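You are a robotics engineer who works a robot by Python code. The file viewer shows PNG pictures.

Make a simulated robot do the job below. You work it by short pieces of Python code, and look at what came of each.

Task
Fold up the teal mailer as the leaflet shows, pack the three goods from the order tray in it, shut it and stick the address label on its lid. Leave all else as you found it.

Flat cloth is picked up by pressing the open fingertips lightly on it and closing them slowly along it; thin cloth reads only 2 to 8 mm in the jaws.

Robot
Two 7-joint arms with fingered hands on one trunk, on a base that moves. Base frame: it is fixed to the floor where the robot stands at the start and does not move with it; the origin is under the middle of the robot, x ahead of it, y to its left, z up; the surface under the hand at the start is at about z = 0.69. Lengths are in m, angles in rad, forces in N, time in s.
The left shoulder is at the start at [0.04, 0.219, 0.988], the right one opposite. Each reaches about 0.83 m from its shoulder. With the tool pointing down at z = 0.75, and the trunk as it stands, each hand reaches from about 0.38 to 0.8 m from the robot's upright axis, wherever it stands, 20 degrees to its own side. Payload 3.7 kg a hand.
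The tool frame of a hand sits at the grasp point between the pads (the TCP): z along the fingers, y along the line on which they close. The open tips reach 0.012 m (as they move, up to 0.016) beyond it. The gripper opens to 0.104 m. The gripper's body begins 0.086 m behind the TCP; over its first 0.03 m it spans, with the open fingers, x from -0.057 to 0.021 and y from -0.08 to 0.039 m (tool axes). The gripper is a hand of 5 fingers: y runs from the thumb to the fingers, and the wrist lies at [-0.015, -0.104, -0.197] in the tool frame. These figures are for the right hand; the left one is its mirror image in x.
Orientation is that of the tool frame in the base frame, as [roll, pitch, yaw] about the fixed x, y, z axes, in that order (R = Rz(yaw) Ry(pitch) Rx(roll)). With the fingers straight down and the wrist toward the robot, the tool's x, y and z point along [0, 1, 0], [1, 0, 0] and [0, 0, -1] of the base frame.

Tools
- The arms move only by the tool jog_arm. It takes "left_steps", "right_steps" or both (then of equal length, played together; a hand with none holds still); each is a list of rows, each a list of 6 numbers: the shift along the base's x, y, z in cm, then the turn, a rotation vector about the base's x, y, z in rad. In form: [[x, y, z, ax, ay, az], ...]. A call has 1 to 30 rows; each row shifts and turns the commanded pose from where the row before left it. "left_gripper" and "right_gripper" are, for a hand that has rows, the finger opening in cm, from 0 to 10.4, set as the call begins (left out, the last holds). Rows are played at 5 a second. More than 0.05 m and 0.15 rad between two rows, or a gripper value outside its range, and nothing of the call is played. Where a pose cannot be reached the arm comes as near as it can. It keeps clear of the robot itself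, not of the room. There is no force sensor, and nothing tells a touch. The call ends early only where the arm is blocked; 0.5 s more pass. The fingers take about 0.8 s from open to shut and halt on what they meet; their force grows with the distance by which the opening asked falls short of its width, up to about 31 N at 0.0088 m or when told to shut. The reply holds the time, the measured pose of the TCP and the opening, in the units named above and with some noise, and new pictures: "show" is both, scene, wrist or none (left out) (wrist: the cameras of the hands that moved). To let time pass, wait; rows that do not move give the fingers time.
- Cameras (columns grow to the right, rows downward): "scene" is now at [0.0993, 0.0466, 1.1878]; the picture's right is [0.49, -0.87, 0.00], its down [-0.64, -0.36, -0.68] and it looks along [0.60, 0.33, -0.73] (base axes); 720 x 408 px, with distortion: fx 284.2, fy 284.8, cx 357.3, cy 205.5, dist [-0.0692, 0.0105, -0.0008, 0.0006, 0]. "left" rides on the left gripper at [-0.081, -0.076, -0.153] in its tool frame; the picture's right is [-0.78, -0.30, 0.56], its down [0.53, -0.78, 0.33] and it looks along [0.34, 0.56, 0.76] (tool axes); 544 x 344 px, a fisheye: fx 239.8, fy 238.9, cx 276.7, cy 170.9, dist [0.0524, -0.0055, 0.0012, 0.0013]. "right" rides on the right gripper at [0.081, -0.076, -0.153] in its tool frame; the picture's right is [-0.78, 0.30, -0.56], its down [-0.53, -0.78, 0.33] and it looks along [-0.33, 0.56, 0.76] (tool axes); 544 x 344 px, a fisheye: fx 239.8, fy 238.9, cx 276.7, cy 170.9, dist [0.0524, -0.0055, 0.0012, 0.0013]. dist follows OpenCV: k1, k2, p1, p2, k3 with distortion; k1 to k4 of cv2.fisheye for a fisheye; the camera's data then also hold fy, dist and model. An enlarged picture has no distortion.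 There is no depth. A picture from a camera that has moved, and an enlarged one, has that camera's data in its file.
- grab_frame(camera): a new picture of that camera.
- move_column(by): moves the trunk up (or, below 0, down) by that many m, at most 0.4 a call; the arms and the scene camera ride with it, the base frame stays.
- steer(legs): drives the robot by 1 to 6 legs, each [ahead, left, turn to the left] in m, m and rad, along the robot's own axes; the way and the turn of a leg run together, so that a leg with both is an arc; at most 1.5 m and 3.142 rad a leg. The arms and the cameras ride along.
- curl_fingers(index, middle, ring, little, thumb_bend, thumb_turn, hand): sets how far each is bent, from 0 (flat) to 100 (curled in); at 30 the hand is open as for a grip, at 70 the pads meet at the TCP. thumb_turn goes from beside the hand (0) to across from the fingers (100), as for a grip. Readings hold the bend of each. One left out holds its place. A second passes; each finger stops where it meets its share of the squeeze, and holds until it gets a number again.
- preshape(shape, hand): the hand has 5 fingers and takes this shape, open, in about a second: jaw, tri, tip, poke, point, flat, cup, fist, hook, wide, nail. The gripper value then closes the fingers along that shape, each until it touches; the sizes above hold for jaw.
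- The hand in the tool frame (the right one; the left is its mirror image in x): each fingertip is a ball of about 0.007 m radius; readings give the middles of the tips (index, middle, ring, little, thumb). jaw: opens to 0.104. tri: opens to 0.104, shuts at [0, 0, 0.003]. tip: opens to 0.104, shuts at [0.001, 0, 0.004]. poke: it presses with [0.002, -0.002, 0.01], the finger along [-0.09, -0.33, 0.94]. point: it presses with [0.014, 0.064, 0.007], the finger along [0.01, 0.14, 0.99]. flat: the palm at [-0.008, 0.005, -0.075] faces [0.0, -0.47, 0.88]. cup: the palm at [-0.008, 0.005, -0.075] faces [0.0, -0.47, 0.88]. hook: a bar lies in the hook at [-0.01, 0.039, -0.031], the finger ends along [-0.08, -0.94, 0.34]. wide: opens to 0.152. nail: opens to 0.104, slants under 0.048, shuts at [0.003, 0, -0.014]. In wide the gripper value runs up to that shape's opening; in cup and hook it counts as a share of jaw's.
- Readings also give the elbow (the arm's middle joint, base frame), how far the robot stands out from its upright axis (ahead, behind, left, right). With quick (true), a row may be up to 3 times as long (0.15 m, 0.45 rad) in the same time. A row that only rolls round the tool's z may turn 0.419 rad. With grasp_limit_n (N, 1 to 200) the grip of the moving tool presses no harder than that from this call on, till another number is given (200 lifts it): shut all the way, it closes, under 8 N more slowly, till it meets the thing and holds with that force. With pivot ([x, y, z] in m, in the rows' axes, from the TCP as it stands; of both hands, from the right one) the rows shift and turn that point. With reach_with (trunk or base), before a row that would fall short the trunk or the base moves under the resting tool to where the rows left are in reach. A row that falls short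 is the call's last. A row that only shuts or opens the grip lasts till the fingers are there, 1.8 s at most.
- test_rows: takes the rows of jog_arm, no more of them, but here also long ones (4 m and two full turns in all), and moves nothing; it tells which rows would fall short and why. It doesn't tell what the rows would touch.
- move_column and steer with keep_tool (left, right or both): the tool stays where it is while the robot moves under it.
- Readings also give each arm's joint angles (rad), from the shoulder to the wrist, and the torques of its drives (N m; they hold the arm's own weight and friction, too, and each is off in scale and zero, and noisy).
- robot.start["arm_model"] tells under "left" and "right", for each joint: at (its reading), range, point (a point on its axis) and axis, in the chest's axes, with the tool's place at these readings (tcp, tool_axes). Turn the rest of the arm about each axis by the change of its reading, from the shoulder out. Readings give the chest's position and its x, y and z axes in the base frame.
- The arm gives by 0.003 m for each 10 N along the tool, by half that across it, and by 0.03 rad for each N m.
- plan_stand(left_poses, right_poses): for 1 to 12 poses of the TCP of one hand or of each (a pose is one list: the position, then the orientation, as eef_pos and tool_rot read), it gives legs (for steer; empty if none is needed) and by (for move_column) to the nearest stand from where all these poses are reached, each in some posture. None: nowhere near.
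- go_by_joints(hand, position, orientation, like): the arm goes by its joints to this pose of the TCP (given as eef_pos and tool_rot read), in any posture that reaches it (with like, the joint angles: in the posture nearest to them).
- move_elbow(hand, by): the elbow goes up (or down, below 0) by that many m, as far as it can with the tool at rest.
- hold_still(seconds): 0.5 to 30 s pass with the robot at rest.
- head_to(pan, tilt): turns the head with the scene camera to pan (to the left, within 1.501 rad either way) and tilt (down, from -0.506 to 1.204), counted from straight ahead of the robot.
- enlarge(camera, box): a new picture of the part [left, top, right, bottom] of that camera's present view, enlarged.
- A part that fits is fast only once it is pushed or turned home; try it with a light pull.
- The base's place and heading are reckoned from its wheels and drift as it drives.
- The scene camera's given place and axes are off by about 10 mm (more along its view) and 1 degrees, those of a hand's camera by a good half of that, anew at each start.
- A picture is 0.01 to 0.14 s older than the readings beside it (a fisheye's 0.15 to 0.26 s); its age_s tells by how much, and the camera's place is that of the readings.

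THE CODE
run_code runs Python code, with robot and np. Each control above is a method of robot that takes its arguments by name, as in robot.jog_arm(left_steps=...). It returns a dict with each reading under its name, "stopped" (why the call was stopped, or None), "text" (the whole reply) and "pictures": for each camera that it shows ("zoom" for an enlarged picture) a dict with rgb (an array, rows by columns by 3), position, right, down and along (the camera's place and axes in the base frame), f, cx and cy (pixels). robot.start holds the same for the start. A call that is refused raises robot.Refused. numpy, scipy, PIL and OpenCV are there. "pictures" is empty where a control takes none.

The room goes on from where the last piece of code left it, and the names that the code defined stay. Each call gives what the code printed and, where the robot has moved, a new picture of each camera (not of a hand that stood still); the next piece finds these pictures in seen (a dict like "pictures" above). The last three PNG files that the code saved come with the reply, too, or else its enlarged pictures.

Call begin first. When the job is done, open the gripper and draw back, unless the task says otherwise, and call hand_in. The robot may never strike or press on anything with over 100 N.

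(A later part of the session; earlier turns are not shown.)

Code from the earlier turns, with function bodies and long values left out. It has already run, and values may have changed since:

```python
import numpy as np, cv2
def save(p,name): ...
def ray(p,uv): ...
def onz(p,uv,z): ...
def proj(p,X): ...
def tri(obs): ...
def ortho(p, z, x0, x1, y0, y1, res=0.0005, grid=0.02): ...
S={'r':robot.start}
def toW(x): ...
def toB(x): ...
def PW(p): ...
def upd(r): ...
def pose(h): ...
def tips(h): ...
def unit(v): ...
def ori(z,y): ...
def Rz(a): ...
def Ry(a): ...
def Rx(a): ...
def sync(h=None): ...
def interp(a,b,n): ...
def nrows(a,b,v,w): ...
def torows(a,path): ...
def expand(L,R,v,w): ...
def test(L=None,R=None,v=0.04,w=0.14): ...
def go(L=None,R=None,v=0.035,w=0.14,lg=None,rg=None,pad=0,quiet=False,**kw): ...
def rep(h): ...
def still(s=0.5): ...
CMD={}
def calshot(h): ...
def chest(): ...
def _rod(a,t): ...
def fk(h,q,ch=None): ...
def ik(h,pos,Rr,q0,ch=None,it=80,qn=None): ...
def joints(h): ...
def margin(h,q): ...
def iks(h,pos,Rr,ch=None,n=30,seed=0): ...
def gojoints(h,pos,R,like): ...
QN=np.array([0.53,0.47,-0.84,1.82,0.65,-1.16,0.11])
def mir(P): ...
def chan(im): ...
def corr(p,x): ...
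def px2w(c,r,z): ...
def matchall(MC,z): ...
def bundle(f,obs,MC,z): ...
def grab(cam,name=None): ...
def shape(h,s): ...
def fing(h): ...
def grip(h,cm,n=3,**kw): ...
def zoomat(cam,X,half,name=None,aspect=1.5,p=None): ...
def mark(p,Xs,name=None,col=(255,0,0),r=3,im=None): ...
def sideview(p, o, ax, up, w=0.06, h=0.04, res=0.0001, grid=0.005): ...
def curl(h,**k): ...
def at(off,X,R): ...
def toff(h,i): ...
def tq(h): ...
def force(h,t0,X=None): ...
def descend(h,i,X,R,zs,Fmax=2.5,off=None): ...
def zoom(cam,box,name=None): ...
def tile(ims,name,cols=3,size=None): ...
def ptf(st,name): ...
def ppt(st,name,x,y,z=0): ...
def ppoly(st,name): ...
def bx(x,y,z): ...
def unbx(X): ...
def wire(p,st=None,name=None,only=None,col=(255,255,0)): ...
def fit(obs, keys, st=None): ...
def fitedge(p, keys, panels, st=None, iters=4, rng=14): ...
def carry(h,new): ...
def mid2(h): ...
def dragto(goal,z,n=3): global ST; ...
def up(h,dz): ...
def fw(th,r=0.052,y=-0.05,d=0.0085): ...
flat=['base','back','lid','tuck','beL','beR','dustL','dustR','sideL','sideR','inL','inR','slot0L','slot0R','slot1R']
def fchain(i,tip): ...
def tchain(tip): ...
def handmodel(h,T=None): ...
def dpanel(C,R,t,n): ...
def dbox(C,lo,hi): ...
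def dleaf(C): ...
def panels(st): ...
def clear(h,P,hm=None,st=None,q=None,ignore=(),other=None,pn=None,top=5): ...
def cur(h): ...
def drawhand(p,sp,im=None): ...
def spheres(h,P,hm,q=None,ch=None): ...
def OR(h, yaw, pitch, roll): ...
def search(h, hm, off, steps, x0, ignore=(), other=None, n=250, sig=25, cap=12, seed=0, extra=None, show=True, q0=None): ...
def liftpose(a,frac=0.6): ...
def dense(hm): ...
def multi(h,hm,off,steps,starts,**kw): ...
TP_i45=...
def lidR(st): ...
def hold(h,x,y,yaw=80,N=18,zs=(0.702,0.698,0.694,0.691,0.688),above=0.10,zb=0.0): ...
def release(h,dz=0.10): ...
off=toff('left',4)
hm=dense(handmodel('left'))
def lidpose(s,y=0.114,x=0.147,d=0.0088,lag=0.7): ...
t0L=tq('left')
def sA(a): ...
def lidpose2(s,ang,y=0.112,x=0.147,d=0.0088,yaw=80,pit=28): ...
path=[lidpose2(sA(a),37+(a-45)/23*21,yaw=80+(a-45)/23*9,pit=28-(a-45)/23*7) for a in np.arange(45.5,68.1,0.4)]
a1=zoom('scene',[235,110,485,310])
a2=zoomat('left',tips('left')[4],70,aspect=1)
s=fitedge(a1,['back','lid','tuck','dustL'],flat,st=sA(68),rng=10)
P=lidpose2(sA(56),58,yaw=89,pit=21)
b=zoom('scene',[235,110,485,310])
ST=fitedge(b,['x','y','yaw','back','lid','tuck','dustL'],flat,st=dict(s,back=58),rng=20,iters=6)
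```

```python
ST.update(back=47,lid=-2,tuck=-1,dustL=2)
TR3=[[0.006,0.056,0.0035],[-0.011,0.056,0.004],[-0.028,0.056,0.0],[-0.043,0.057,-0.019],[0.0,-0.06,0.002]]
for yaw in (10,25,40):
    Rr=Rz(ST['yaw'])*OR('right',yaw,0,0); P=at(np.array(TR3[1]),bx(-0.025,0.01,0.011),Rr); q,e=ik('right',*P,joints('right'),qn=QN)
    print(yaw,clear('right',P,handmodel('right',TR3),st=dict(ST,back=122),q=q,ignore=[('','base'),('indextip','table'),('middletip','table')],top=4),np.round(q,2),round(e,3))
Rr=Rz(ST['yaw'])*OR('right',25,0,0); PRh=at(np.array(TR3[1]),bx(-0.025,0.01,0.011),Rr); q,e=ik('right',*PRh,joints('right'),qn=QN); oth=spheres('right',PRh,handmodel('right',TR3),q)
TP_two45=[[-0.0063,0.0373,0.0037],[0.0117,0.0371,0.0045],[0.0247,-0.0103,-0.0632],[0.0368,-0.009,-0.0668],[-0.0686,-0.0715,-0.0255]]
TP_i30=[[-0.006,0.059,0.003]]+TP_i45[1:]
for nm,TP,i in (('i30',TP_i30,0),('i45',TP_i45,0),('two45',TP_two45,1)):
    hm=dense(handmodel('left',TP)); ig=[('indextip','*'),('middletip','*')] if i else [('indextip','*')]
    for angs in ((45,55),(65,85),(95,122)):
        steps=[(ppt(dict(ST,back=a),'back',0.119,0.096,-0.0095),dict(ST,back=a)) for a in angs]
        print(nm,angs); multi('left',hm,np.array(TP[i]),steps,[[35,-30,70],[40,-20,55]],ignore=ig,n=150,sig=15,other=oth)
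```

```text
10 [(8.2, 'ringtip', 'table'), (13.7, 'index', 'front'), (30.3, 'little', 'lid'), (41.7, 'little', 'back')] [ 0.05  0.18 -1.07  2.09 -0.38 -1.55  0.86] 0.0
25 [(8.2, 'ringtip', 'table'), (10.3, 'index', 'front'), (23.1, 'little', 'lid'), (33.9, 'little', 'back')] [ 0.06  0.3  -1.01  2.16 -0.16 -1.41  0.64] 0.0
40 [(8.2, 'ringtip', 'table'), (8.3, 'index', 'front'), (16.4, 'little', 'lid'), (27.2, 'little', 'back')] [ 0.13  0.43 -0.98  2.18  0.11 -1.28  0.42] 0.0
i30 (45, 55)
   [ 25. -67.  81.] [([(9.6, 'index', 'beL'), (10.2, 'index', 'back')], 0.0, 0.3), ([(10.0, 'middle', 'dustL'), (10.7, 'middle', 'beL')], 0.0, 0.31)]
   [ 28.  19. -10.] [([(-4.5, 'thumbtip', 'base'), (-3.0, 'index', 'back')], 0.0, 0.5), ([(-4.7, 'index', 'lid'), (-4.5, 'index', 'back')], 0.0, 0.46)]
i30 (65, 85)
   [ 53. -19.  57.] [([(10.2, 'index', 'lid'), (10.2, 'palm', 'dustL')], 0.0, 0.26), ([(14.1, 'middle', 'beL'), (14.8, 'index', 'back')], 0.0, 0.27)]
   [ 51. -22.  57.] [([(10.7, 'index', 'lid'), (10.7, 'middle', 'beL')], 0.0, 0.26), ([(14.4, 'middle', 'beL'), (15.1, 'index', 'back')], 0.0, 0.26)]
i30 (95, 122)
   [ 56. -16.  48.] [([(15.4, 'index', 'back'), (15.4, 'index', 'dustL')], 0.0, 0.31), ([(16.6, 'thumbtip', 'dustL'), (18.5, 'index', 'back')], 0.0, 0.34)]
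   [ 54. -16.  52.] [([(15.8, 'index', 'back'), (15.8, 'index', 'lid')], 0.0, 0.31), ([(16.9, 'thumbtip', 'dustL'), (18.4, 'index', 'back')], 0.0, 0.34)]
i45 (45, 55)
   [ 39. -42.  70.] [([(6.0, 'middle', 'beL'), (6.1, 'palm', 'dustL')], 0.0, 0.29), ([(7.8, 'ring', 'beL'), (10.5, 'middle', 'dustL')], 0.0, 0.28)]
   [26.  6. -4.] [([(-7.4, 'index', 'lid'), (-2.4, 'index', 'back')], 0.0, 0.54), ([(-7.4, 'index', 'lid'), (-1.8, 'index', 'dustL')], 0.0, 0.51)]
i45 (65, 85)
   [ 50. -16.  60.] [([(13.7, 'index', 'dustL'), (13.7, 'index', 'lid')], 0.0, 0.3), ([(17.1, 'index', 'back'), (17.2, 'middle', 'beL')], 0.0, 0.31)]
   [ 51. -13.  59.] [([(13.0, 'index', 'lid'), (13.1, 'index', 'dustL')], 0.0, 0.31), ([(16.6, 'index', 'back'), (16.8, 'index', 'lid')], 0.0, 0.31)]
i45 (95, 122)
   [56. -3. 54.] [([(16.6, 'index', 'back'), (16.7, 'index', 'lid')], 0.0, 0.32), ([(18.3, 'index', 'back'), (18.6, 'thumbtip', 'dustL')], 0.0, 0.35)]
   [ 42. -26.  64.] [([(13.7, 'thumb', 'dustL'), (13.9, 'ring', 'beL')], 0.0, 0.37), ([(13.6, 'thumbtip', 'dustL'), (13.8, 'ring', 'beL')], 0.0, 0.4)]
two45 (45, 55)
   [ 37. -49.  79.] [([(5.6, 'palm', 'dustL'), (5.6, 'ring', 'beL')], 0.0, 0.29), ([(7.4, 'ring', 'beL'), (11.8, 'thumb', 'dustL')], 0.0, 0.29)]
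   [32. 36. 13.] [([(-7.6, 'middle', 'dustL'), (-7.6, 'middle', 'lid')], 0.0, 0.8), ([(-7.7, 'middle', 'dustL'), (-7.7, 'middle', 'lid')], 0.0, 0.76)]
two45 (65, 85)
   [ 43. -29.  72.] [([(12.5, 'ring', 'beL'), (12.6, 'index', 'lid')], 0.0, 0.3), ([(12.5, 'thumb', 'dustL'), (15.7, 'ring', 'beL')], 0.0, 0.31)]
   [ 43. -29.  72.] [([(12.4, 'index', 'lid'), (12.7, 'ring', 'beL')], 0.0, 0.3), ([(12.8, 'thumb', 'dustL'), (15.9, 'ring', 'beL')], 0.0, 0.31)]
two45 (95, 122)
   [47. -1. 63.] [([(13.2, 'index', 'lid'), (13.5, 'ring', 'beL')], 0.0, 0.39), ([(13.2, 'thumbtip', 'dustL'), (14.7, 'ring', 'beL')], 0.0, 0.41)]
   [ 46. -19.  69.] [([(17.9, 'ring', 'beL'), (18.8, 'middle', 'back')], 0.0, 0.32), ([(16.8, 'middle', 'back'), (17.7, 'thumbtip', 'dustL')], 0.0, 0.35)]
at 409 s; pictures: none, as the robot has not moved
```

```python
go(L=[(CMD['left'][0]+[0,0.02,0.06],CMD['left'][1]),([0.54,0.22,0.85],OR('left',50,0,30))])
curl('left',thumb_bend=10,thumb_turn=50); curl('left',index=45,middle=100,ring=100,little=100)
release('right',0.11)
grip('right',9.8)
Rr=Rz(ST['yaw'])*OR('right',25,0,0); oR=toff('right',1)
print(test(R=[at(oR,bx(-0.025,0.01,0.11),Rr),at(oR,bx(-0.025,0.01,0.011),Rr)]))
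go(R=at(oR,bx(-0.025,0.01,0.11),Rr)); go(R=at(oR,bx(-0.025,0.01,0.016),Rr),v=0.015); still(); t0R=tq('right')
for z in (0.006,0.002,-0.002,-0.005):
    go(R=at(oR,bx(-0.025,0.01,z),Rr),v=0.004,quiet=True); F=force('right',t0R,tips('right')[1]); print(z,np.round(F,1),S['r']['right_bend'],[np.round(unbx(t),3) for t in tips('right')[:3]])
    if F[2]>15: break
fing('left')
```

```text
left pos [0.5411 0.2192 0.8515] err mm [ 1.1 -0.8  1.5] rot err [-0.003  0.001  0.005] open 0.0311
left fingers open 0.0742 bend [100.0, 100.0, 100.0, 100.0, 16.0, 68.0] tips [[-0.0056, -0.0063, -0.0566], [0.0091, -0.0074, -0.0564], [0.024, -0.0094, -0.0615], [0.0365, -0.0102, -0.0665], [-0.0517, -0.0668, -0.0137]]
left fingers open 0.0848 bend [80.0, 100.0, 100.0, 100.0, 8.0, 49.0] tips [[-0.0074, 0.0064, -0.0258], [0.0091, -0.0074, -0.0564], [0.024, -0.0094, -0.0615], [0.0365, -0.0102, -0.0665], [-0.0716, -0.0697, -0.0291]]
right jaw open 0.0959 bend [33.0, 33.0, 33.0, 36.0, 34.0, 98.0] tips [[0.0061, 0.0546, 0.004], [-0.011, 0.0559, 0.0041], [-0.0271, 0.0559, 0.0002], [-0.0415, 0.0517, -0.0163], [0.0, -0.057, 0.0013]]
every row is in reach
right fingertips at the last pose, as now bent (base frame): [[0.319, 0.685, 0.704], [0.33, 0.672, 0.704], [0.339, 0.659, 0.708], [0.344, 0.644, 0.724], [0.231, 0.617, 0.705]]
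right pos [0.3661 0.0068 0.8063] err mm [ 1.1 -0.  -0.5] rot err [ 0.003  0.002 -0.003] open 0.0959
right pos [0.365  0.0072 0.7127] err mm [ 0.   0.4 -0.1] rot err [0.001 0.005 0.   ] open 0.0959
0.006 [ 0.6 -0.4  4. ] [33.0, 33.0, 33.0, 36.0, 34.0, 98.0] [array([-0.033,  0.026,  0.012]), array([-0.025,  0.01 ,  0.012]), array([-0.017, -0.003,  0.015])]
0.002 [-0.9 -1.   9.5] [33.0, 34.0, 33.0, 36.0, 34.0, 98.0] [array([-0.03 ,  0.026,  0.009]), array([-0.022,  0.011,  0.011]), array([-0.015, -0.004,  0.013])]
-0.002 [-3.1 -3.5 17.8] [32.0, 34.0, 33.0, 36.0, 34.0, 98.0] [array([-0.028,  0.026,  0.012]), array([-0.022,  0.009,  0.011]), array([-0.014, -0.004,  0.016])]
left fingers open 0.1172 bend [45.0, 100.0, 100.0, 100.0, 12.0, 50.0] tips [[-0.0057, 0.0395, 0.0035], [0.0091, -0.0074, -0.0564], [0.024, -0.0094, -0.0615], [0.0365, -0.0102, -0.0665], [-0.0716, -0.0697, -0.0291]]
at 425 s; pictures: scene, right, left
```

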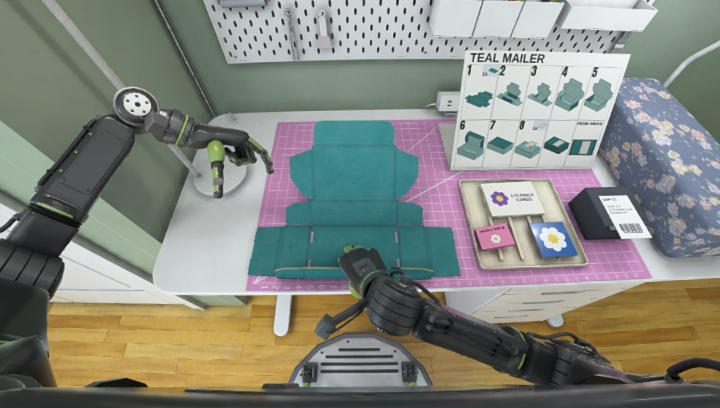

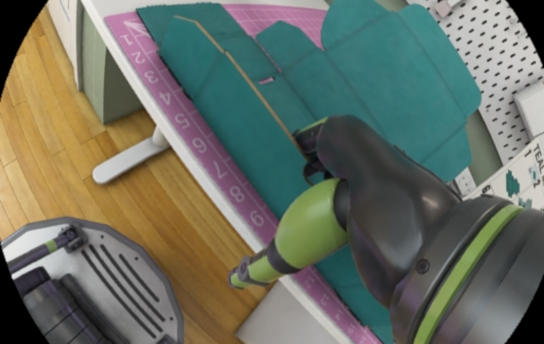

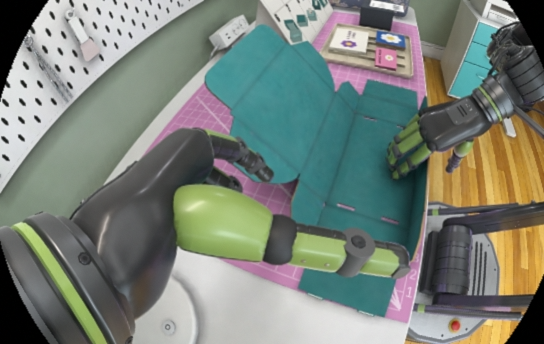

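```python
off=toff('left',0); hm=dense(handmodel('left'))
def bw(a,y=0.094,d=0.0095,r=0.119):
    k=[45,75,110,125]; ang=[np.interp(a,k,v) for v in ([39,48,52,54],[-42,-20,-8,-3],[70,61,56,54])]
    return at(off,ppt(dict(ST,back=a),'back',r,y,-d),Rz(ST['yaw'])*OR('left',*ang))
def check(h,path,sts=None,ignore=(),other=None,hm=None,every=1):
    q=joints(h); hm=hm or dense(handmodel(h))
    for k,P in enumerate(path):
        q,e=ik(h,*P,q,qn=q)
        if k%every==0: print(k,clear(h,P,hm,st=(sts[k] if sts else ST),q=q,other=other,ignore=ignore,top=3),round(e,3),'mg',round(margin(h,q).min(),2),'j4',round(q[3],2))
Pin=bw(47,d=0.015); Pout=(Pin[0]+[0.012,0.085,0.02],Pin[1]); Pup=(Pout[0]+[-0.03,0.0,0.06],Pin[1])
check('left',interp(CMD['left'],Pup,4)+interp(Pup,Pout,2)+interp(Pout,Pin,5),other=cur('right'))
A=list(range(47,125,8)); check('left',[bw(a) for a in A],[dict(ST,back=a) for a in A],ignore=[('indextip','*')],other=cur('right'))
print(test(L=[Pup,Pout,Pin]+[bw(a) for a in A]))
```

```text
0 [(33.6, 'wrist', 'stem'), (50.6, 'arm', 'closet'), (60.1, 'index', 'dustL')] 0.0 mg 0.56 j4 1.35
1 [(19.1, 'wrist', 'stem'), (51.6, 'arm', 'closet'), (51.6, 'index', 'dustL')] 0.0 mg 0.47 j4 1.23
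2 [(7.1, 'wrist', 'stem'), (45.0, 'index', 'dustL'), (53.8, 'arm', 'closet')] 0.0 mg 0.4 j4 1.11
3 [(-1.7, 'wrist', 'stem'), (40.9, 'index', 'dustL'), (55.9, 'arm', 'closet')] 0.0 mg 0.32 j4 0.99
4 [(-12.9, 'wrist', 'stem'), (29.7, 'index', 'dustL'), (39.7, 'indextip', 'beL')] 0.0 mg 0.32 j4 0.77
5 [(-19.8, 'wrist', 'stem'), (23.7, 'palm', 'lampbase'), (25.5, 'indextip', 'beL')] 0.0 mg 0.29 j4 0.41
6 [(-2.7, 'wrist', 'stem'), (14.8, 'indextip', 'beL'), (29.2, 'indextip', 'dustL')] 0.0 mg 0.33 j4 0.5
7 [(6.2, 'indextip', 'beL'), (14.4, 'wrist', 'stem'), (19.8, 'indextip', 'dustL')] 0.0 mg 0.37 j4 0.58
8 [(4.6, 'indextip', 'beL'), (12.2, 'indextip', 'dustL'), (17.9, 'indextip', 'back')] 0.0 mg 0.4 j4 0.63
9 [(5.4, 'indextip', 'beL'), (6.7, 'indextip', 'back'), (9.1, 'indextip', 'dustL')] 0.0 mg 0.43 j4 0.67
10 [(6.5, 'indextip', 'back'), (8.0, 'middle', 'beL'), (8.3, 'palm', 'dustL')] 0.0 mg 0.46 j4 0.71
0 [(4.5, 'palm', 'dustL'), (6.1, 'middle', 'beL'), (14.2, 'index', 'lid')] 0.0 mg 0.46 j4 0.77
1 [(8.1, 'middle', 'beL'), (9.2, 'middle', 'dustL'), (14.9, 'index', 'back')] 0.0 mg 0.46 j4 0.82
2 [(10.3, 'middle', 'beL'), (11.7, 'middle', 'dustL'), (15.4, 'index', 'back')] 0.0 mg 0.47 j4 0.88
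3 [(12.1, 'middle', 'beL'), (14.9, 'middle', 'dustL'), (15.8, 'index', 'back')] 0.0 mg 0.49 j4 0.93
4 [(13.6, 'middle', 'beL'), (16.4, 'index', 'back'), (16.5, 'index', 'lid')] 0.0 mg 0.5 j4 0.98
5 [(14.9, 'middle', 'beL'), (17.1, 'index', 'back'), (17.3, 'index', 'lid')] 0.0 mg 0.51 j4 1.04
6 [(16.1, 'middle', 'beL'), (17.6, 'index', 'back'), (18.0, 'index', 'lid')] 0.0 mg 0.53 j4 1.08
7 [(17.1, 'middle', 'beL'), (18.0, 'index', 'back'), (18.7, 'index', 'lid')] 0.0 mg 0.55 j4 1.12
8 [(17.9, 'middle', 'beL'), (18.2, 'index', 'back'), (19.4, 'index', 'lid')] 0.0 mg 0.56 j4 1.16
9 [(14.8, 'thumbtip', 'dustL'), (18.2, 'middle', 'beL'), (18.3, 'index', 'back')] 0.0 mg 0.57 j4 1.18
every row is in reach
left fingertips at the last pose, as now bent (base frame): [[0.389, 0.767, 0.745], [0.397, 0.839, 0.772], [0.403, 0.851, 0.763], [0.41, 0.859, 0.756], [0.307, 0.829, 0.827]]
at 425 s; pictures: scene
```

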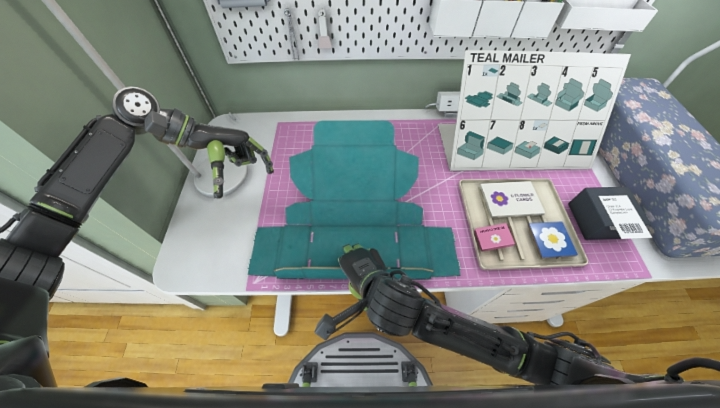

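```python
def bw2(x,y,d,ang): return at(off,ppt(ST,'back',x,y,-d),Rz(ST['yaw'])*OR('left',*ang))
W_=[bw2(0.14,0.175,-0.06,(42,-12,50)),bw2(0.135,0.17,-0.01,(40,-20,58)),bw2(0.133,0.155,0.012,(39,-28,64)),bw2(0.125,0.125,0.016,(39,-38,69)),Pin]
path=[]; a=CMD['left']
for P in W_: path+=interp(a,P,3); a=P
check('left',path,other=cur('right'))
```

```text
0 [(50.2, 'wrist', 'stem'), (52.6, 'arm', 'closet'), (63.1, 'index', 'dustL')] 0.0 mg 0.64 j4 1.42
1 [(51.2, 'arm', 'closet'), (52.3, 'wrist', 'stem'), (56.5, 'index', 'dustL')] 0.0 mg 0.63 j4 1.38
2 [(48.9, 'arm', 'closet'), (53.4, 'index', 'dustL'), (56.4, 'wrist', 'stem')] 0.0 mg 0.62 j4 1.34
3 [(38.1, 'index', 'dustL'), (41.9, 'wrist', 'stem'), (42.7, 'indextip', 'beL')] 0.0 mg 0.59 j4 1.22
4 [(27.1, 'index', 'dustL'), (28.0, 'wrist', 'stem'), (28.1, 'indextip', 'beL')] 0.0 mg 0.55 j4 1.1
5 [(14.8, 'wrist', 'stem'), (16.4, 'indextip', 'beL'), (24.3, 'index', 'dustL')] 0.0 mg 0.52 j4 0.96
6 [(10.1, 'wrist', 'stem'), (11.6, 'indextip', 'beL'), (23.5, 'index', 'dustL')] 0.0 mg 0.5 j4 0.88
7 [(6.8, 'wrist', 'stem'), (9.2, 'indextip', 'beL'), (24.7, 'index', 'dustL')] 0.0 mg 0.48 j4 0.8
8 [(5.2, 'wrist', 'stem'), (10.0, 'indextip', 'beL'), (25.8, 'indextip', 'dustL')] 0.0 mg 0.45 j4 0.71
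9 [(6.7, 'indextip', 'beL'), (13.2, 'wrist', 'stem'), (21.7, 'indextip', 'dustL')] 0.0 mg 0.45 j4 0.7
10 [(6.6, 'indextip', 'beL'), (17.6, 'indextip', 'dustL'), (20.5, 'little', 'table')] 0.0 mg 0.44 j4 0.68
11 [(7.5, 'indextip', 'beL'), (14.1, 'indextip', 'dustL'), (17.1, 'indextip', 'back')] 0.0 mg 0.43 j4 0.66
12 [(7.2, 'indextip', 'beL'), (9.9, 'indextip', 'back'), (11.5, 'indextip', 'dustL')] 0.0 mg 0.44 j4 0.68
13 [(6.8, 'indextip', 'back'), (6.9, 'indextip', 'beL'), (10.1, 'indextip', 'lid')] 0.0 mg 0.45 j4 0.69
14 [(6.5, 'indextip', 'back'), (8.0, 'middle', 'beL'), (8.3, 'palm', 'dustL')] 0.0 mg 0.46 j4 0.71
at 425 s; pictures: none, as the robot has not moved
```

```python
go(L=W_[0],v=0.025,w=0.1); go(L=W_[1:],v=0.008,w=0.05); still(); t0L=tq('left')
a=zoomat('left',tips('left')[0],70,aspect=1); b=zoom('scene',[170,110,480,310]); tile([b,a],'a.png')
```

```text
left pos [0.4962 0.2137 0.7959] err mm [ 0.9 -1.4  2.4] rot err [-0.002  0.006 -0.001] open 0.1172
left pos [0.5382 0.127  0.7456] err mm [ 0.3 -0.7  2.2] rot err [0.004 0.001 0.004] open 0.1172
at 431 s; pictures: scene, left, a.png
```

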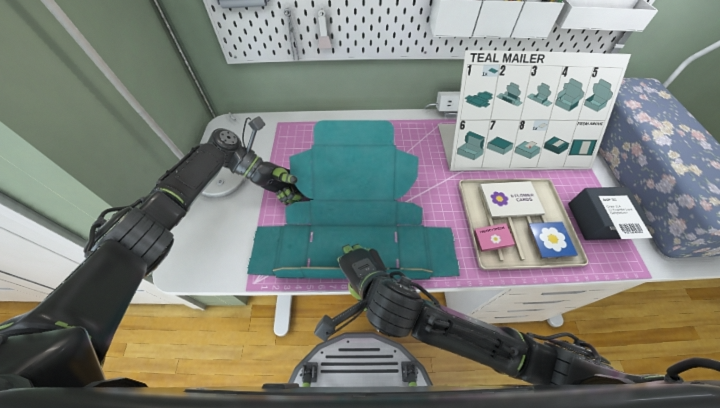

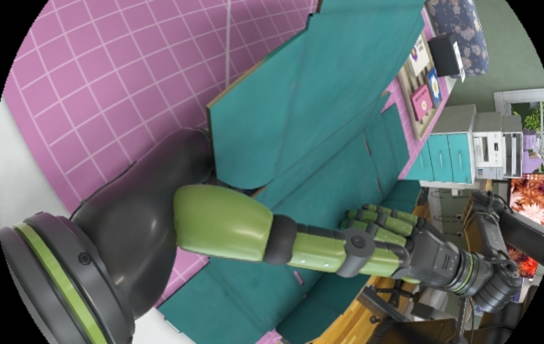

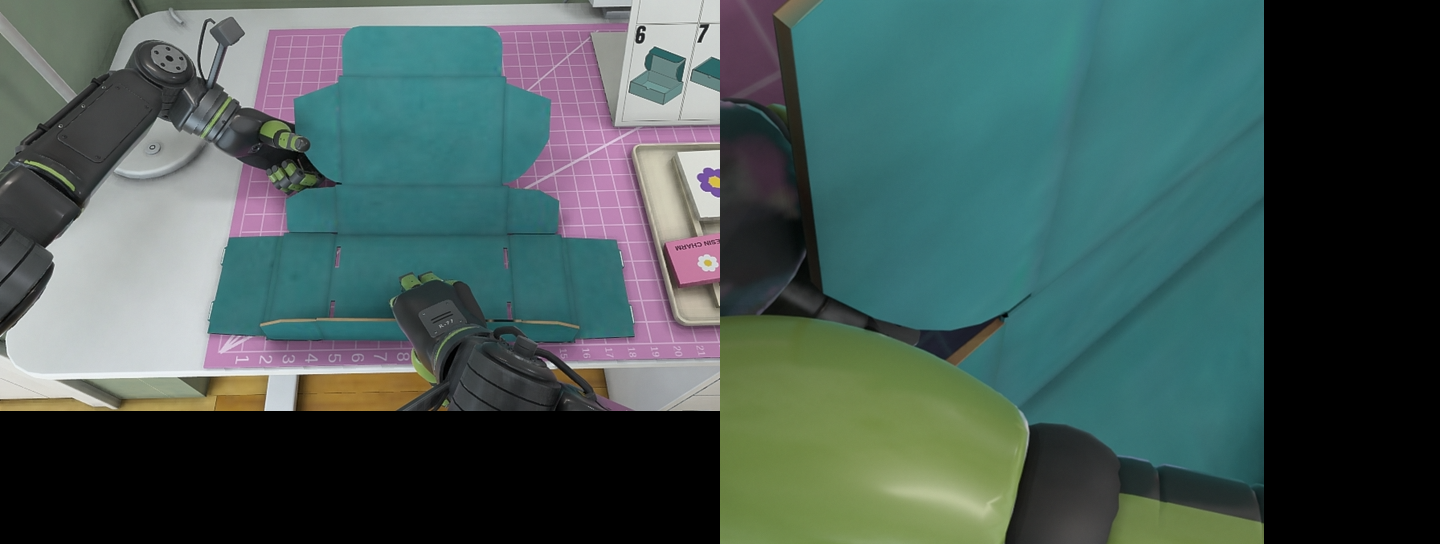

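```python
go(L=[bw(a,y=0.092) for a in np.arange(47,90.1,1.0)]); print(force('left',t0L),toff('left',0))
b=zoom('scene',[200,90,500,310]); s=fitedge(b,['x','y','yaw','back','lid'],flat,st=dict(ST,back=88),rng=15); a=grab('left'); tile([wire(b,s),wire(a,s)],'a.png')
```

```text
left pos [0.5047 0.1337 0.7529] err mm [ 2.8 -1.   0.5] rot err [0.005 0.006 0.009] open 0.1159
[ 3.1305 -0.7558 -2.472 ] [-0.0095  0.0402  0.0037]
{'x': 0.448, 'y': 0.0121, 'yaw': -0.4, 'back': 89.0, 'lid': 0.2} n 223 med px 0.48
at 441 s; pictures: scene, left, a.png
```

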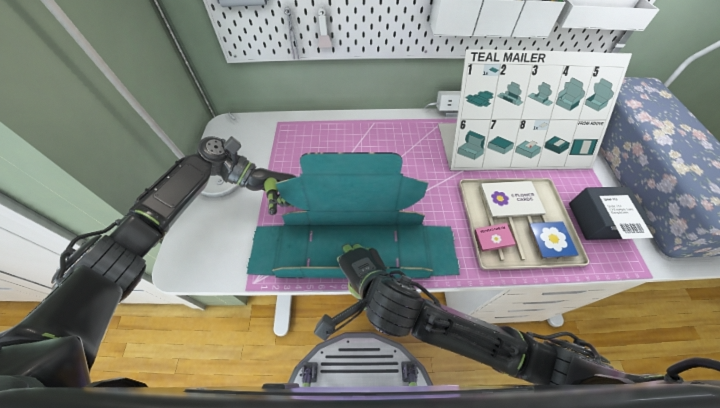

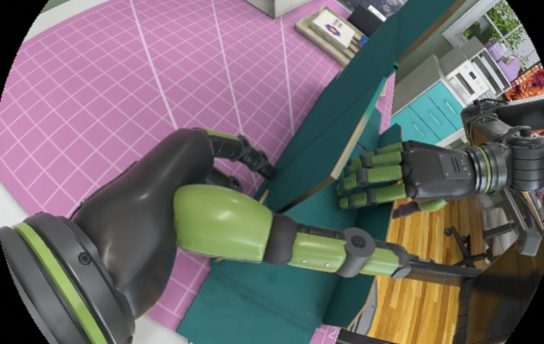

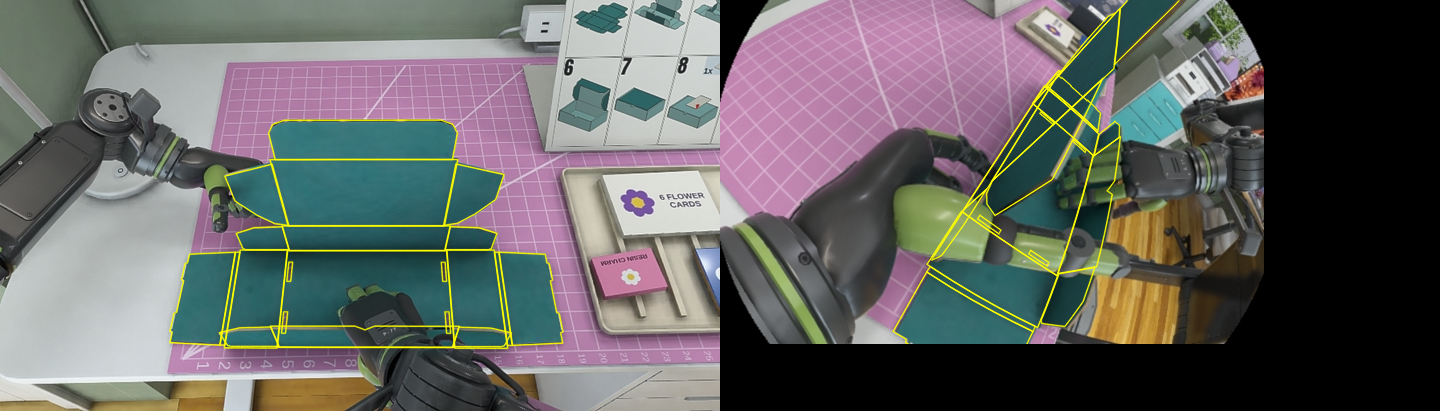

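```python
go(L=[bw(a,y=0.092) for a in np.arange(91,118.1,1.0)]); print(force('left',t0L),toff('left',0))
still(15); a=grab('left'); a2=zoom('scene',[200,90,500,330])
go(L=[bw(a,y=0.092) for a in np.arange(115,72,-3.0)]); still(1)
b=zoom('scene',[200,90,500,310]); s=fitedge(b,['x','y','yaw','back','lid'],flat,st=dict(ST,back=88,lid=0),rng=20); tile([wire(a,dict(s,back=118)),a2,wire(b,s),wire(grab('left'),s)],'a.png',cols=2)
```

```text
left pos [0.4791 0.136  0.7471] err mm [ 1.2 -0.7  2.6] rot err [-0.     0.002  0.008] open 0.1159
[ 3.4737 -0.8856 -0.9452] [-0.0095  0.0402  0.0037]
left pos [0.5165 0.1338 0.7519] err mm [0.5 0.9 0.4] rot err [-0.01   0.004  0.001] open 0.1112
{'x': 0.4494, 'y': 0.0113, 'yaw': -1.3, 'back': 90.0, 'lid': 0.0} n 220 med px 0.48
at 467 s; pictures: scene, left, a.png
```

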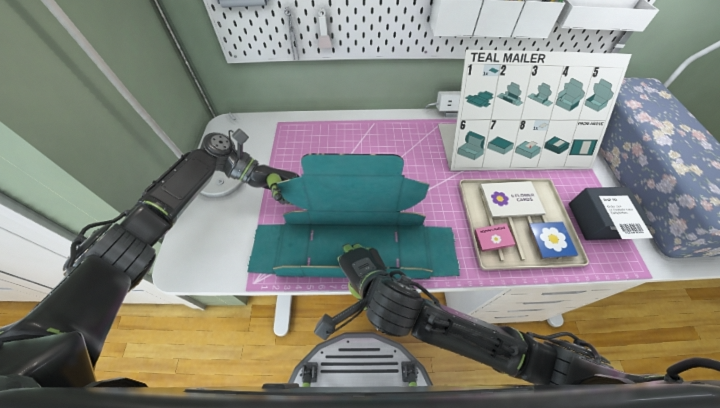

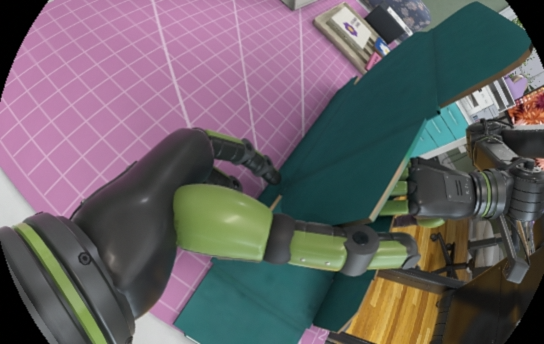

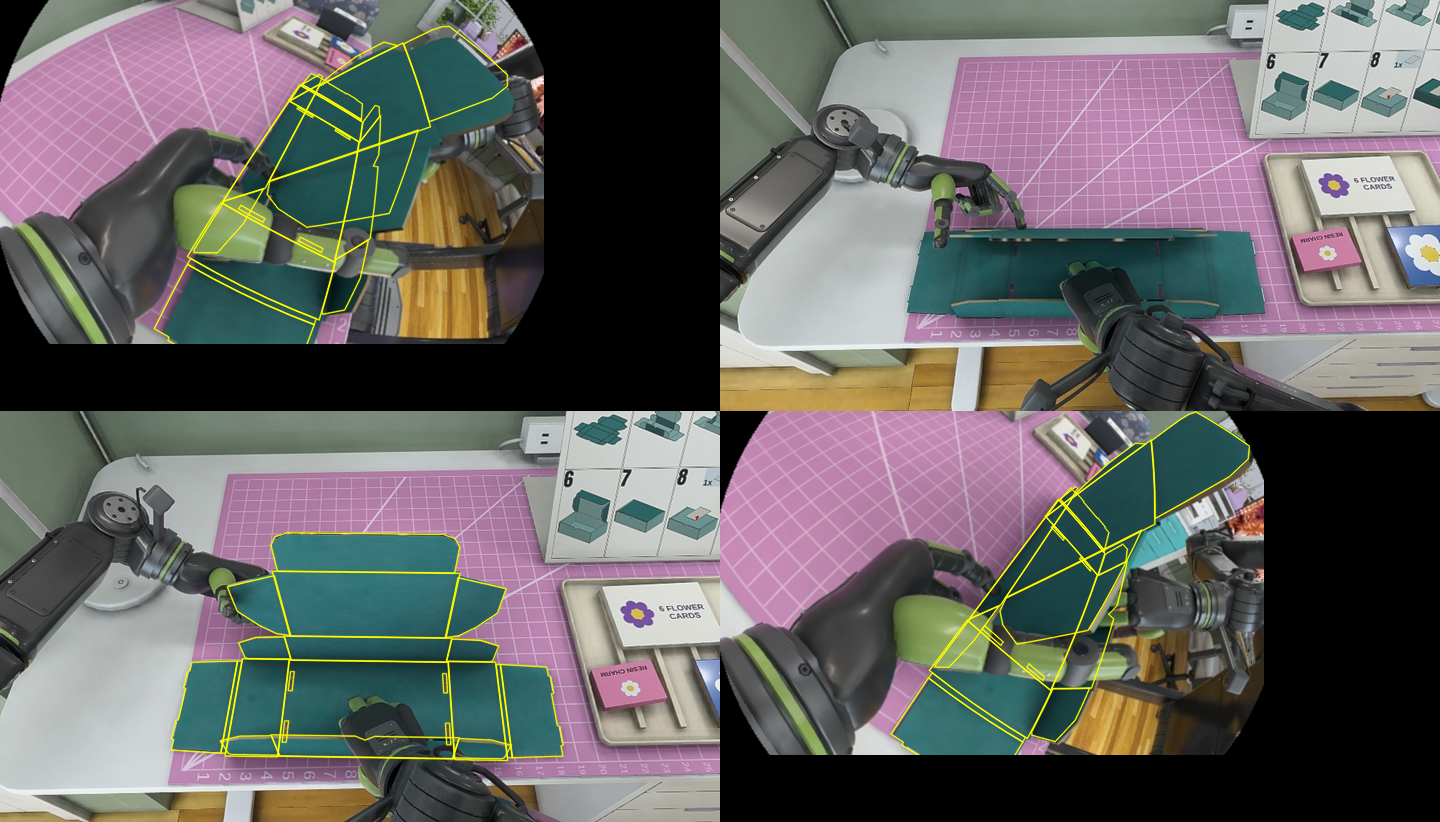

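```python
ST=s
Wo=[bw(80,y=0.092),bw2(0.12,0.14,0.022,(48,-12,55)),bw2(0.13,0.19,0.018,(48,-4,48)),bw2(0.16,0.21,-0.05,(50,5,25))]
path=[]; a=CMD['left']
for P in Wo: path+=interp(a,P,3); a=P
check('left',path,other=cur('right'))
go(L=Wo,v=0.012,w=0.06)
curl('left',index=25,thumb_bend=10,thumb_turn=0); curl('left',thumb_bend=100,thumb_turn=10); still(1); fing('left')
b=zoom('scene',[200,110,500,310]); ST=fitedge(b,['x','y','yaw','back','lid'],flat,rng=10); tile([wire(b),wire(grab('left'))],'a.png')
```

```text
0 [(4.9, 'indextip', 'back'), (6.7, 'indextip', 'lid'), (8.0, 'indextip', 'dustL')] 0.0 mg 0.51 j4 0.95
1 [(4.6, 'indextip', 'back'), (6.0, 'indextip', 'lid'), (7.3, 'indextip', 'dustL')] 0.0 mg 0.51 j4 0.95
2 [(4.2, 'indextip', 'back'), (5.4, 'indextip', 'lid'), (6.5, 'indextip', 'dustL')] 0.0 mg 0.51 j4 0.95
3 [(5.1, 'indextip', 'beL'), (5.5, 'indextip', 'back'), (8.0, 'indextip', 'dustL')] 0.0 mg 0.51 j4 0.96
4 [(6.0, 'indextip', 'beL'), (12.7, 'indextip', 'dustL'), (15.6, 'indextip', 'back')] 0.0 mg 0.51 j4 0.96
5 [(6.9, 'indextip', 'beL'), (22.4, 'indextip', 'dustL'), (28.4, 'wrist', 'stem')] 0.0 mg 0.5 j4 0.96
6 [(9.3, 'indextip', 'beL'), (22.5, 'wrist', 'stem'), (31.3, 'indextip', 'dustL')] 0.0 mg 0.51 j4 0.99
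7 [(16.4, 'indextip', 'beL'), (21.7, 'wrist', 'stem'), (41.9, 'indextip', 'dustL')] 0.0 mg 0.52 j4 1.01
8 [(26.5, 'wrist', 'stem'), (26.8, 'indextip', 'beL'), (37.2, 'wrist', 'closet')] 0.0 mg 0.52 j4 1.03
9 [(34.8, 'arm', 'closet'), (38.0, 'indextip', 'beL'), (45.2, 'index', 'dustL')] 0.0 mg 0.65 j4 1.31
10 [(34.8, 'arm', 'closet'), (47.6, 'index', 'dustL'), (57.8, 'indextip', 'beL')] 0.0 mg 0.79 j4 1.53
11 [(36.4, 'wrist', 'closet'), (62.0, 'index', 'dustL'), (80.5, 'indextip', 'beL')] 0.0 mg 0.78 j4 1.73
left pos [0.4512 0.2556 0.7857] err mm [ 0.  -0.1  2.2] rot err [-0.     0.002  0.006] open 0.1062
left fingers open 0.1465 bend [27.0, 100.0, 100.0, 100.0, 12.0, 29.0] tips [[-0.007, 0.0643, 0.0002], [0.0091, -0.0074, -0.0564], [0.024, -0.0094, -0.0615], [0.0365, -0.0102, -0.0665], [-0.0943, -0.0589, -0.0551]]
left fingers open 0.0549 bend [26.0, 100.0, 100.0, 100.0, 100.0, 38.0] tips [[-0.0067, 0.0659, -0.0006], [0.0091, -0.0074, -0.0564], [0.024, -0.0094, -0.0615], [0.0362, -0.0086, -0.0673], [-0.0516, 0.0382, -0.0458]]
left fingers open 0.0394 bend [26.0, 100.0, 100.0, 100.0, 100.0, 75.0] tips [[-0.0067, 0.0659, -0.0006], [0.0091, -0.0074, -0.0564], [0.024, -0.0094, -0.0615], [0.0362, -0.0086, -0.0673], [-0.0306, 0.0375, -0.0396]]
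{'x': 0.4491, 'y': 0.0111, 'yaw': -1.3, 'back': 89.5, 'lid': 0.4} n 245 med px 0.49
at 475 s; pictures: scene, left, a.png
```

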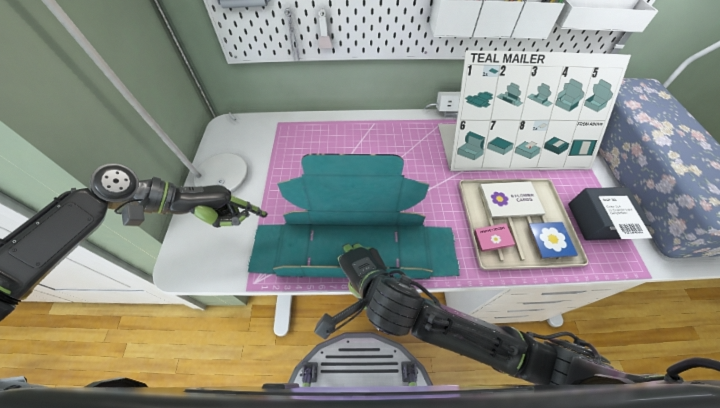

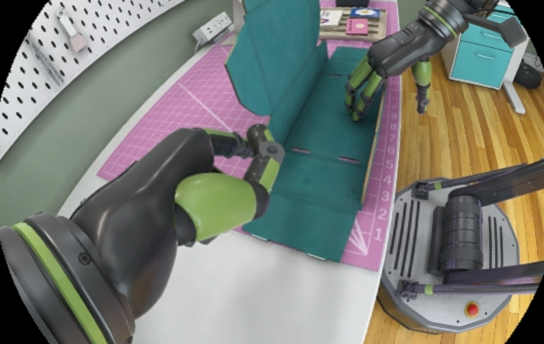

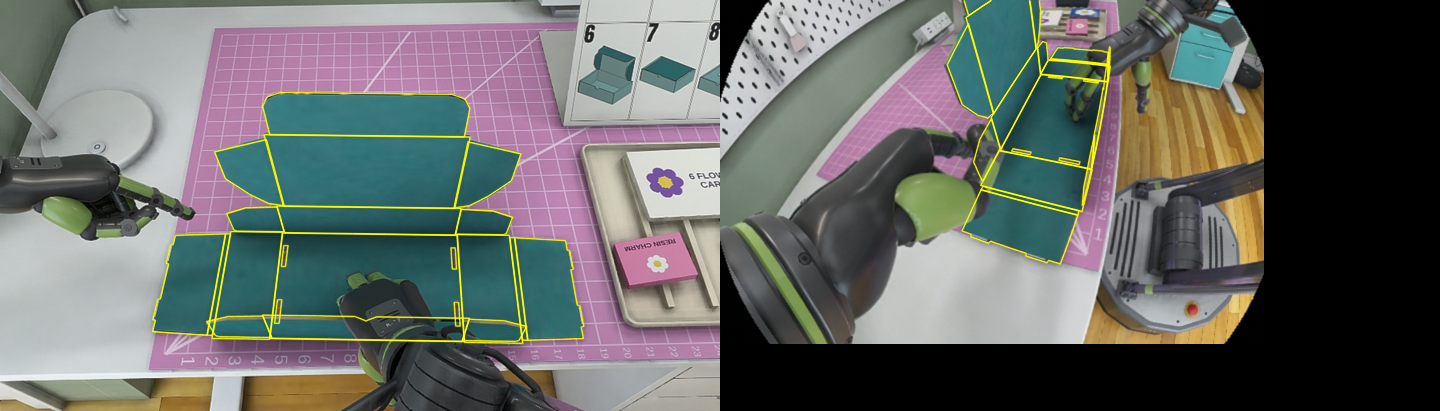

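```python
ST.update(front=90,dustL=0,tuck=0); fing('left')
off=toff('left',0); hm=dense(handmodel('left')); oth=cur('right')
pref=lambda R: -3*np.linalg.norm((R*OR('left',50,10,15).inv()).as_rotvec())
for ear,xx in (('beL',0.099),('feL',-0.099)):
    for angs in ((-8,0,30),(30,60,90),(90,120)):
        steps=[(ppt(dict(ST,**{ear:a}),ear,xx,0.154,-0.0088),dict(ST,**{ear:max(a,0)},**({'beL':90} if ear=='feL' else {}))) for a in angs]
        print(ear,angs); multi('left',hm,off,steps,[[50,10,25],[20,10,20]],ignore=[('indextip',ear)],n=100,sig=15,other=oth,extra=pref,cap=14)
```

```text
left fingers open 0.0394 bend [26.0, 100.0, 100.0, 100.0, 100.0, 75.0] tips [[-0.0067, 0.0659, -0.0006], [0.0091, -0.0074, -0.0564], [0.024, -0.0094, -0.0615], [0.0362, -0.0086, -0.0673], [-0.0306, 0.0375, -0.0396]]
beL (-8, 0, 30)
   [ 44. -27.  51.] [([(20.7, 'index', 'beL'), (25.6, 'indextip', 'table')], 0.0, 0.31), ([(14.4, 'index', 'beL'), (24.1, 'indextip', 'sideL')], 0.0, 0.35)]
   [ 44. -25.  53.] [([(20.7, 'index', 'beL'), (25.6, 'indextip', 'table')], 0.0, 0.3), ([(14.7, 'index', 'beL'), (24.1, 'indextip', 'sideL')], 0.0, 0.34)]
beL (30, 60, 90)
   [21. -4. 56.] [([(12.3, 'index', 'beL'), (13.5, 'little', 'inL')], 0.0, 0.77), ([(12.3, 'index', 'beL'), (13.8, 'little', 'inL')], 0.0, 0.75)]
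   [27.  5. 52.] [([(11.3, 'index', 'beL'), (11.9, 'little', 'inL')], 0.0, 0.71), ([(11.3, 'index', 'beL'), (12.2, 'little', 'inL')], 0.0, 0.81)]
beL (90, 120)
   [61. 37. 12.] [([(8.9, 'index', 'beL'), (9.3, 'ring', 'inL')], 0.0, 0.67), ([(8.9, 'index', 'beL'), (9.3, 'middle', 'sideL')], 0.0, 0.72)]
   [27. 12. 49.] [([(9.1, 'little', 'inL'), (10.8, 'little', 'table')], 0.0, 0.82), ([(7.5, 'index', 'beL'), (7.5, 'thumb', 'feL')], 0.0, 0.82)]
feL (-8, 0, 30)
   [104.   8. -54.] [([(15.1, 'thumb', 'table'), (21.3, 'index', 'feL')], 0.0, 0.55), ([(14.0, 'index', 'feL'), (14.7, 'thumb', 'table')], 0.0, 0.61)]
   [13. 43.  6.] [([(17.0, 'index', 'feL'), (25.7, 'indextip', 'table')], 0.0, 0.3), ([(10.3, 'index', 'feL'), (10.6, 'middle', 'table')], 0.0, 0.39)]
feL (30, 60, 90)
   [107.  34. -21.] [([(8.9, 'index', 'feL'), (9.4, 'thumb', 'inL')], 0.0, 0.32), ([(8.9, 'index', 'feL'), (8.9, 'thumb', 'inL')], 0.0, 0.4)]
   [25. 34. 22.] [([(8.1, 'index', 'feL'), (8.9, 'ring', 'table')], 0.0, 0.63), ([(8.1, 'index', 'feL'), (8.1, 'ring', 'inL')], 0.0, 0.62)]
feL (90, 120)
   [83. 37. 11.] [([(8.7, 'middle', 'inL'), (9.2, 'index', 'feL')], 0.0, 0.36), ([(8.4, 'index', 'feL'), (8.7, 'middle', 'sideL')], 0.0, 0.41)]
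   [38. 16. 43.] [([(10.1, 'index', 'feL'), (10.7, 'little', 'inL')], 0.0, 0.73), ([(10.5, 'thumbtip', 'feL'), (10.5, 'thumbtip', 'front')], 0.0, 0.79)]
at 475 s; pictures: none, as the robot has not moved
```

```python
def earpose(h,ear,a,r=0.049,z=0.034,d=0.0088):
    s=1 if h=='left' else -1; back=ear[0]=='b'
    if back: k=[0,45,90,120]; ang=[np.interp(a,k,v) for v in ([36,30,42,55],[-10,2,18,28],[46,44,30,18])]
    else: k=[0,45,90,120]; ang=[np.interp(a,k,v) for v in ([25,28,40,50],[25,26,26,26],[8,16,22,22])]
    X=ppt(dict(ST,**{ear:a}),ear,(0.0665+z)*(1 if back else -1),s*(0.105+r),-d)
    return at(toff(h,0),X,Rz(ST['yaw'])*OR(h,*ang))
def earplan(h,ear,show=True):
    s=1 if h=='left' else -1; o='right' if h=='left' else 'left'
    P1=earpose(h,ear,0,d=0.02); 
    P0=(P1[0]+Rz(ST['yaw']).apply([-0.005 if ear[0]=='b' else 0,s*0.035,0.04]),P1[1])
    if show:
        check(h,interp(CMD[h],P0,4)+interp(P0,P1,3),other=cur(o))
        A=list(range(0,121,15)); check(h,[earpose(h,ear,a) for a in A],[dict(ST,**{ear:a}) for a in A],ignore=[('indextip',ear)],other=cur(o))
        print(test(**{h[0].upper():[P0,P1]+[earpose(h,ear,a) for a in A]}))
    return P0,P1
P0,P1=earplan('left','beL')
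```

```text
0 [(36.0, 'wrist', 'closet'), (38.1, 'index', 'dustL'), (49.9, 'indextip', 'beL')] 0.0 mg 0.86 j4 1.65
1 [(35.6, 'wrist', 'closet'), (38.6, 'index', 'dustL'), (41.2, 'indextip', 'beL')] 0.0 mg 0.84 j4 1.57
2 [(33.5, 'arm', 'closet'), (34.7, 'indextip', 'beL'), (44.1, 'index', 'dustL')] 0.0 mg 0.79 j4 1.49
3 [(31.4, 'indextip', 'beL'), (33.6, 'arm', 'closet'), (50.3, 'indextip', 'dustL')] 0.0 mg 0.75 j4 1.41
4 [(17.0, 'indextip', 'beL'), (41.1, 'thumbtip', 'dustL'), (44.5, 'arm', 'closet')] 0.0 mg 0.77 j4 1.39
5 [(9.8, 'indextip', 'beL'), (35.7, 'thumbtip', 'dustL'), (40.4, 'indextip', 'table')] 0.0 mg 0.8 j4 1.38
6 [(11.5, 'indextip', 'beL'), (27.0, 'indextip', 'table'), (30.4, 'indextip', 'sideL')] 0.0 mg 0.82 j4 1.36
0 [(10.3, 'index', 'beL'), (26.4, 'indextip', 'sideL'), (27.1, 'indextip', 'table')] 0.0 mg 0.84 j4 1.41
1 [(10.9, 'index', 'beL'), (25.5, 'indextip', 'sideL'), (27.2, 'indextip', 'table')] 0.0 mg 0.94 j4 1.49
2 [(11.2, 'index', 'beL'), (25.6, 'indextip', 'sideL'), (27.0, 'little', 'inL')] 0.0 mg 0.94 j4 1.58
3 [(11.3, 'index', 'beL'), (24.5, 'little', 'inL'), (25.7, 'indextip', 'sideL')] 0.0 mg 0.86 j4 1.65
4 [(10.1, 'index', 'beL'), (25.6, 'little', 'inL'), (25.8, 'indextip', 'sideL')] 0.0 mg 0.84 j4 1.68
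5 [(8.8, 'index', 'beL'), (25.9, 'indextip', 'sideL'), (26.2, 'little', 'inL')] 0.0 mg 0.82 j4 1.69
6 [(7.7, 'index', 'beL'), (20.4, 'thumb', 'feL'), (23.9, 'ring', 'inL')] 0.0 mg 0.82 j4 1.7
7 [(6.8, 'index', 'beL'), (15.0, 'thumb', 'feL'), (21.9, 'ring', 'inL')] 0.0 mg 0.85 j4 1.67
8 [(6.6, 'index', 'beL'), (17.4, 'thumb', 'feL'), (19.4, 'ring', 'inL')] 0.0 mg 0.9 j4 1.61
every row is in reach
left fingertips at the last pose, as now bent (base frame): [[0.365, 0.756, 0.727], [0.328, 0.842, 0.737], [0.337, 0.855, 0.735], [0.347, 0.864, 0.737], [0.325, 0.783, 0.754]]
at 475 s; pictures: scene
```

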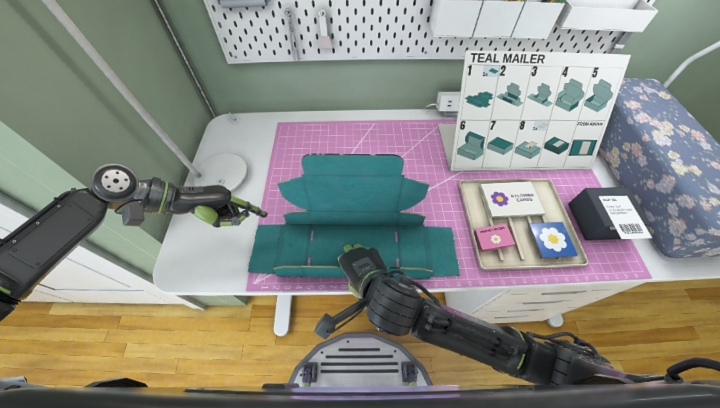

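```python
BOXV=[225,130,495,300]
def doear(h,ear,top=118,holdt=12,approach=True):
    K=h[0].upper()
    if approach:
        P0,P1=earplan(h,ear,show=False); go(**{K:P0},v=0.025,quiet=True); go(**{K:P1},v=0.01,quiet=True); a0=-4
    else: a0=70
    go(**{K:[earpose(h,ear,a) for a in np.linspace(a0,top,int((top-a0)/3))]})
    still(holdt); a=zoom('scene',BOXV)
    go(**{K:[earpose(h,ear,a) for a in np.arange(top-4,59,-6.0)]},quiet=True); still(0.5)
    b=zoom('scene',BOXV); tile([wire(a,dict(ST,**{ear:top}),only=[ear,'base','front','back']),wire(b,dict(ST,**{ear:90}),only=[ear,'base','front','back']),a,b],'a.png',cols=2); return a,b
a,b=doear('left','beL')
```

```text
left pos [0.4479 0.1559 0.6987] err mm [4.9 4.9 4.3] rot err [-0.022 -0.001  0.033] open 0.0413
at 501 s; pictures: scene, right, left, a.png
```

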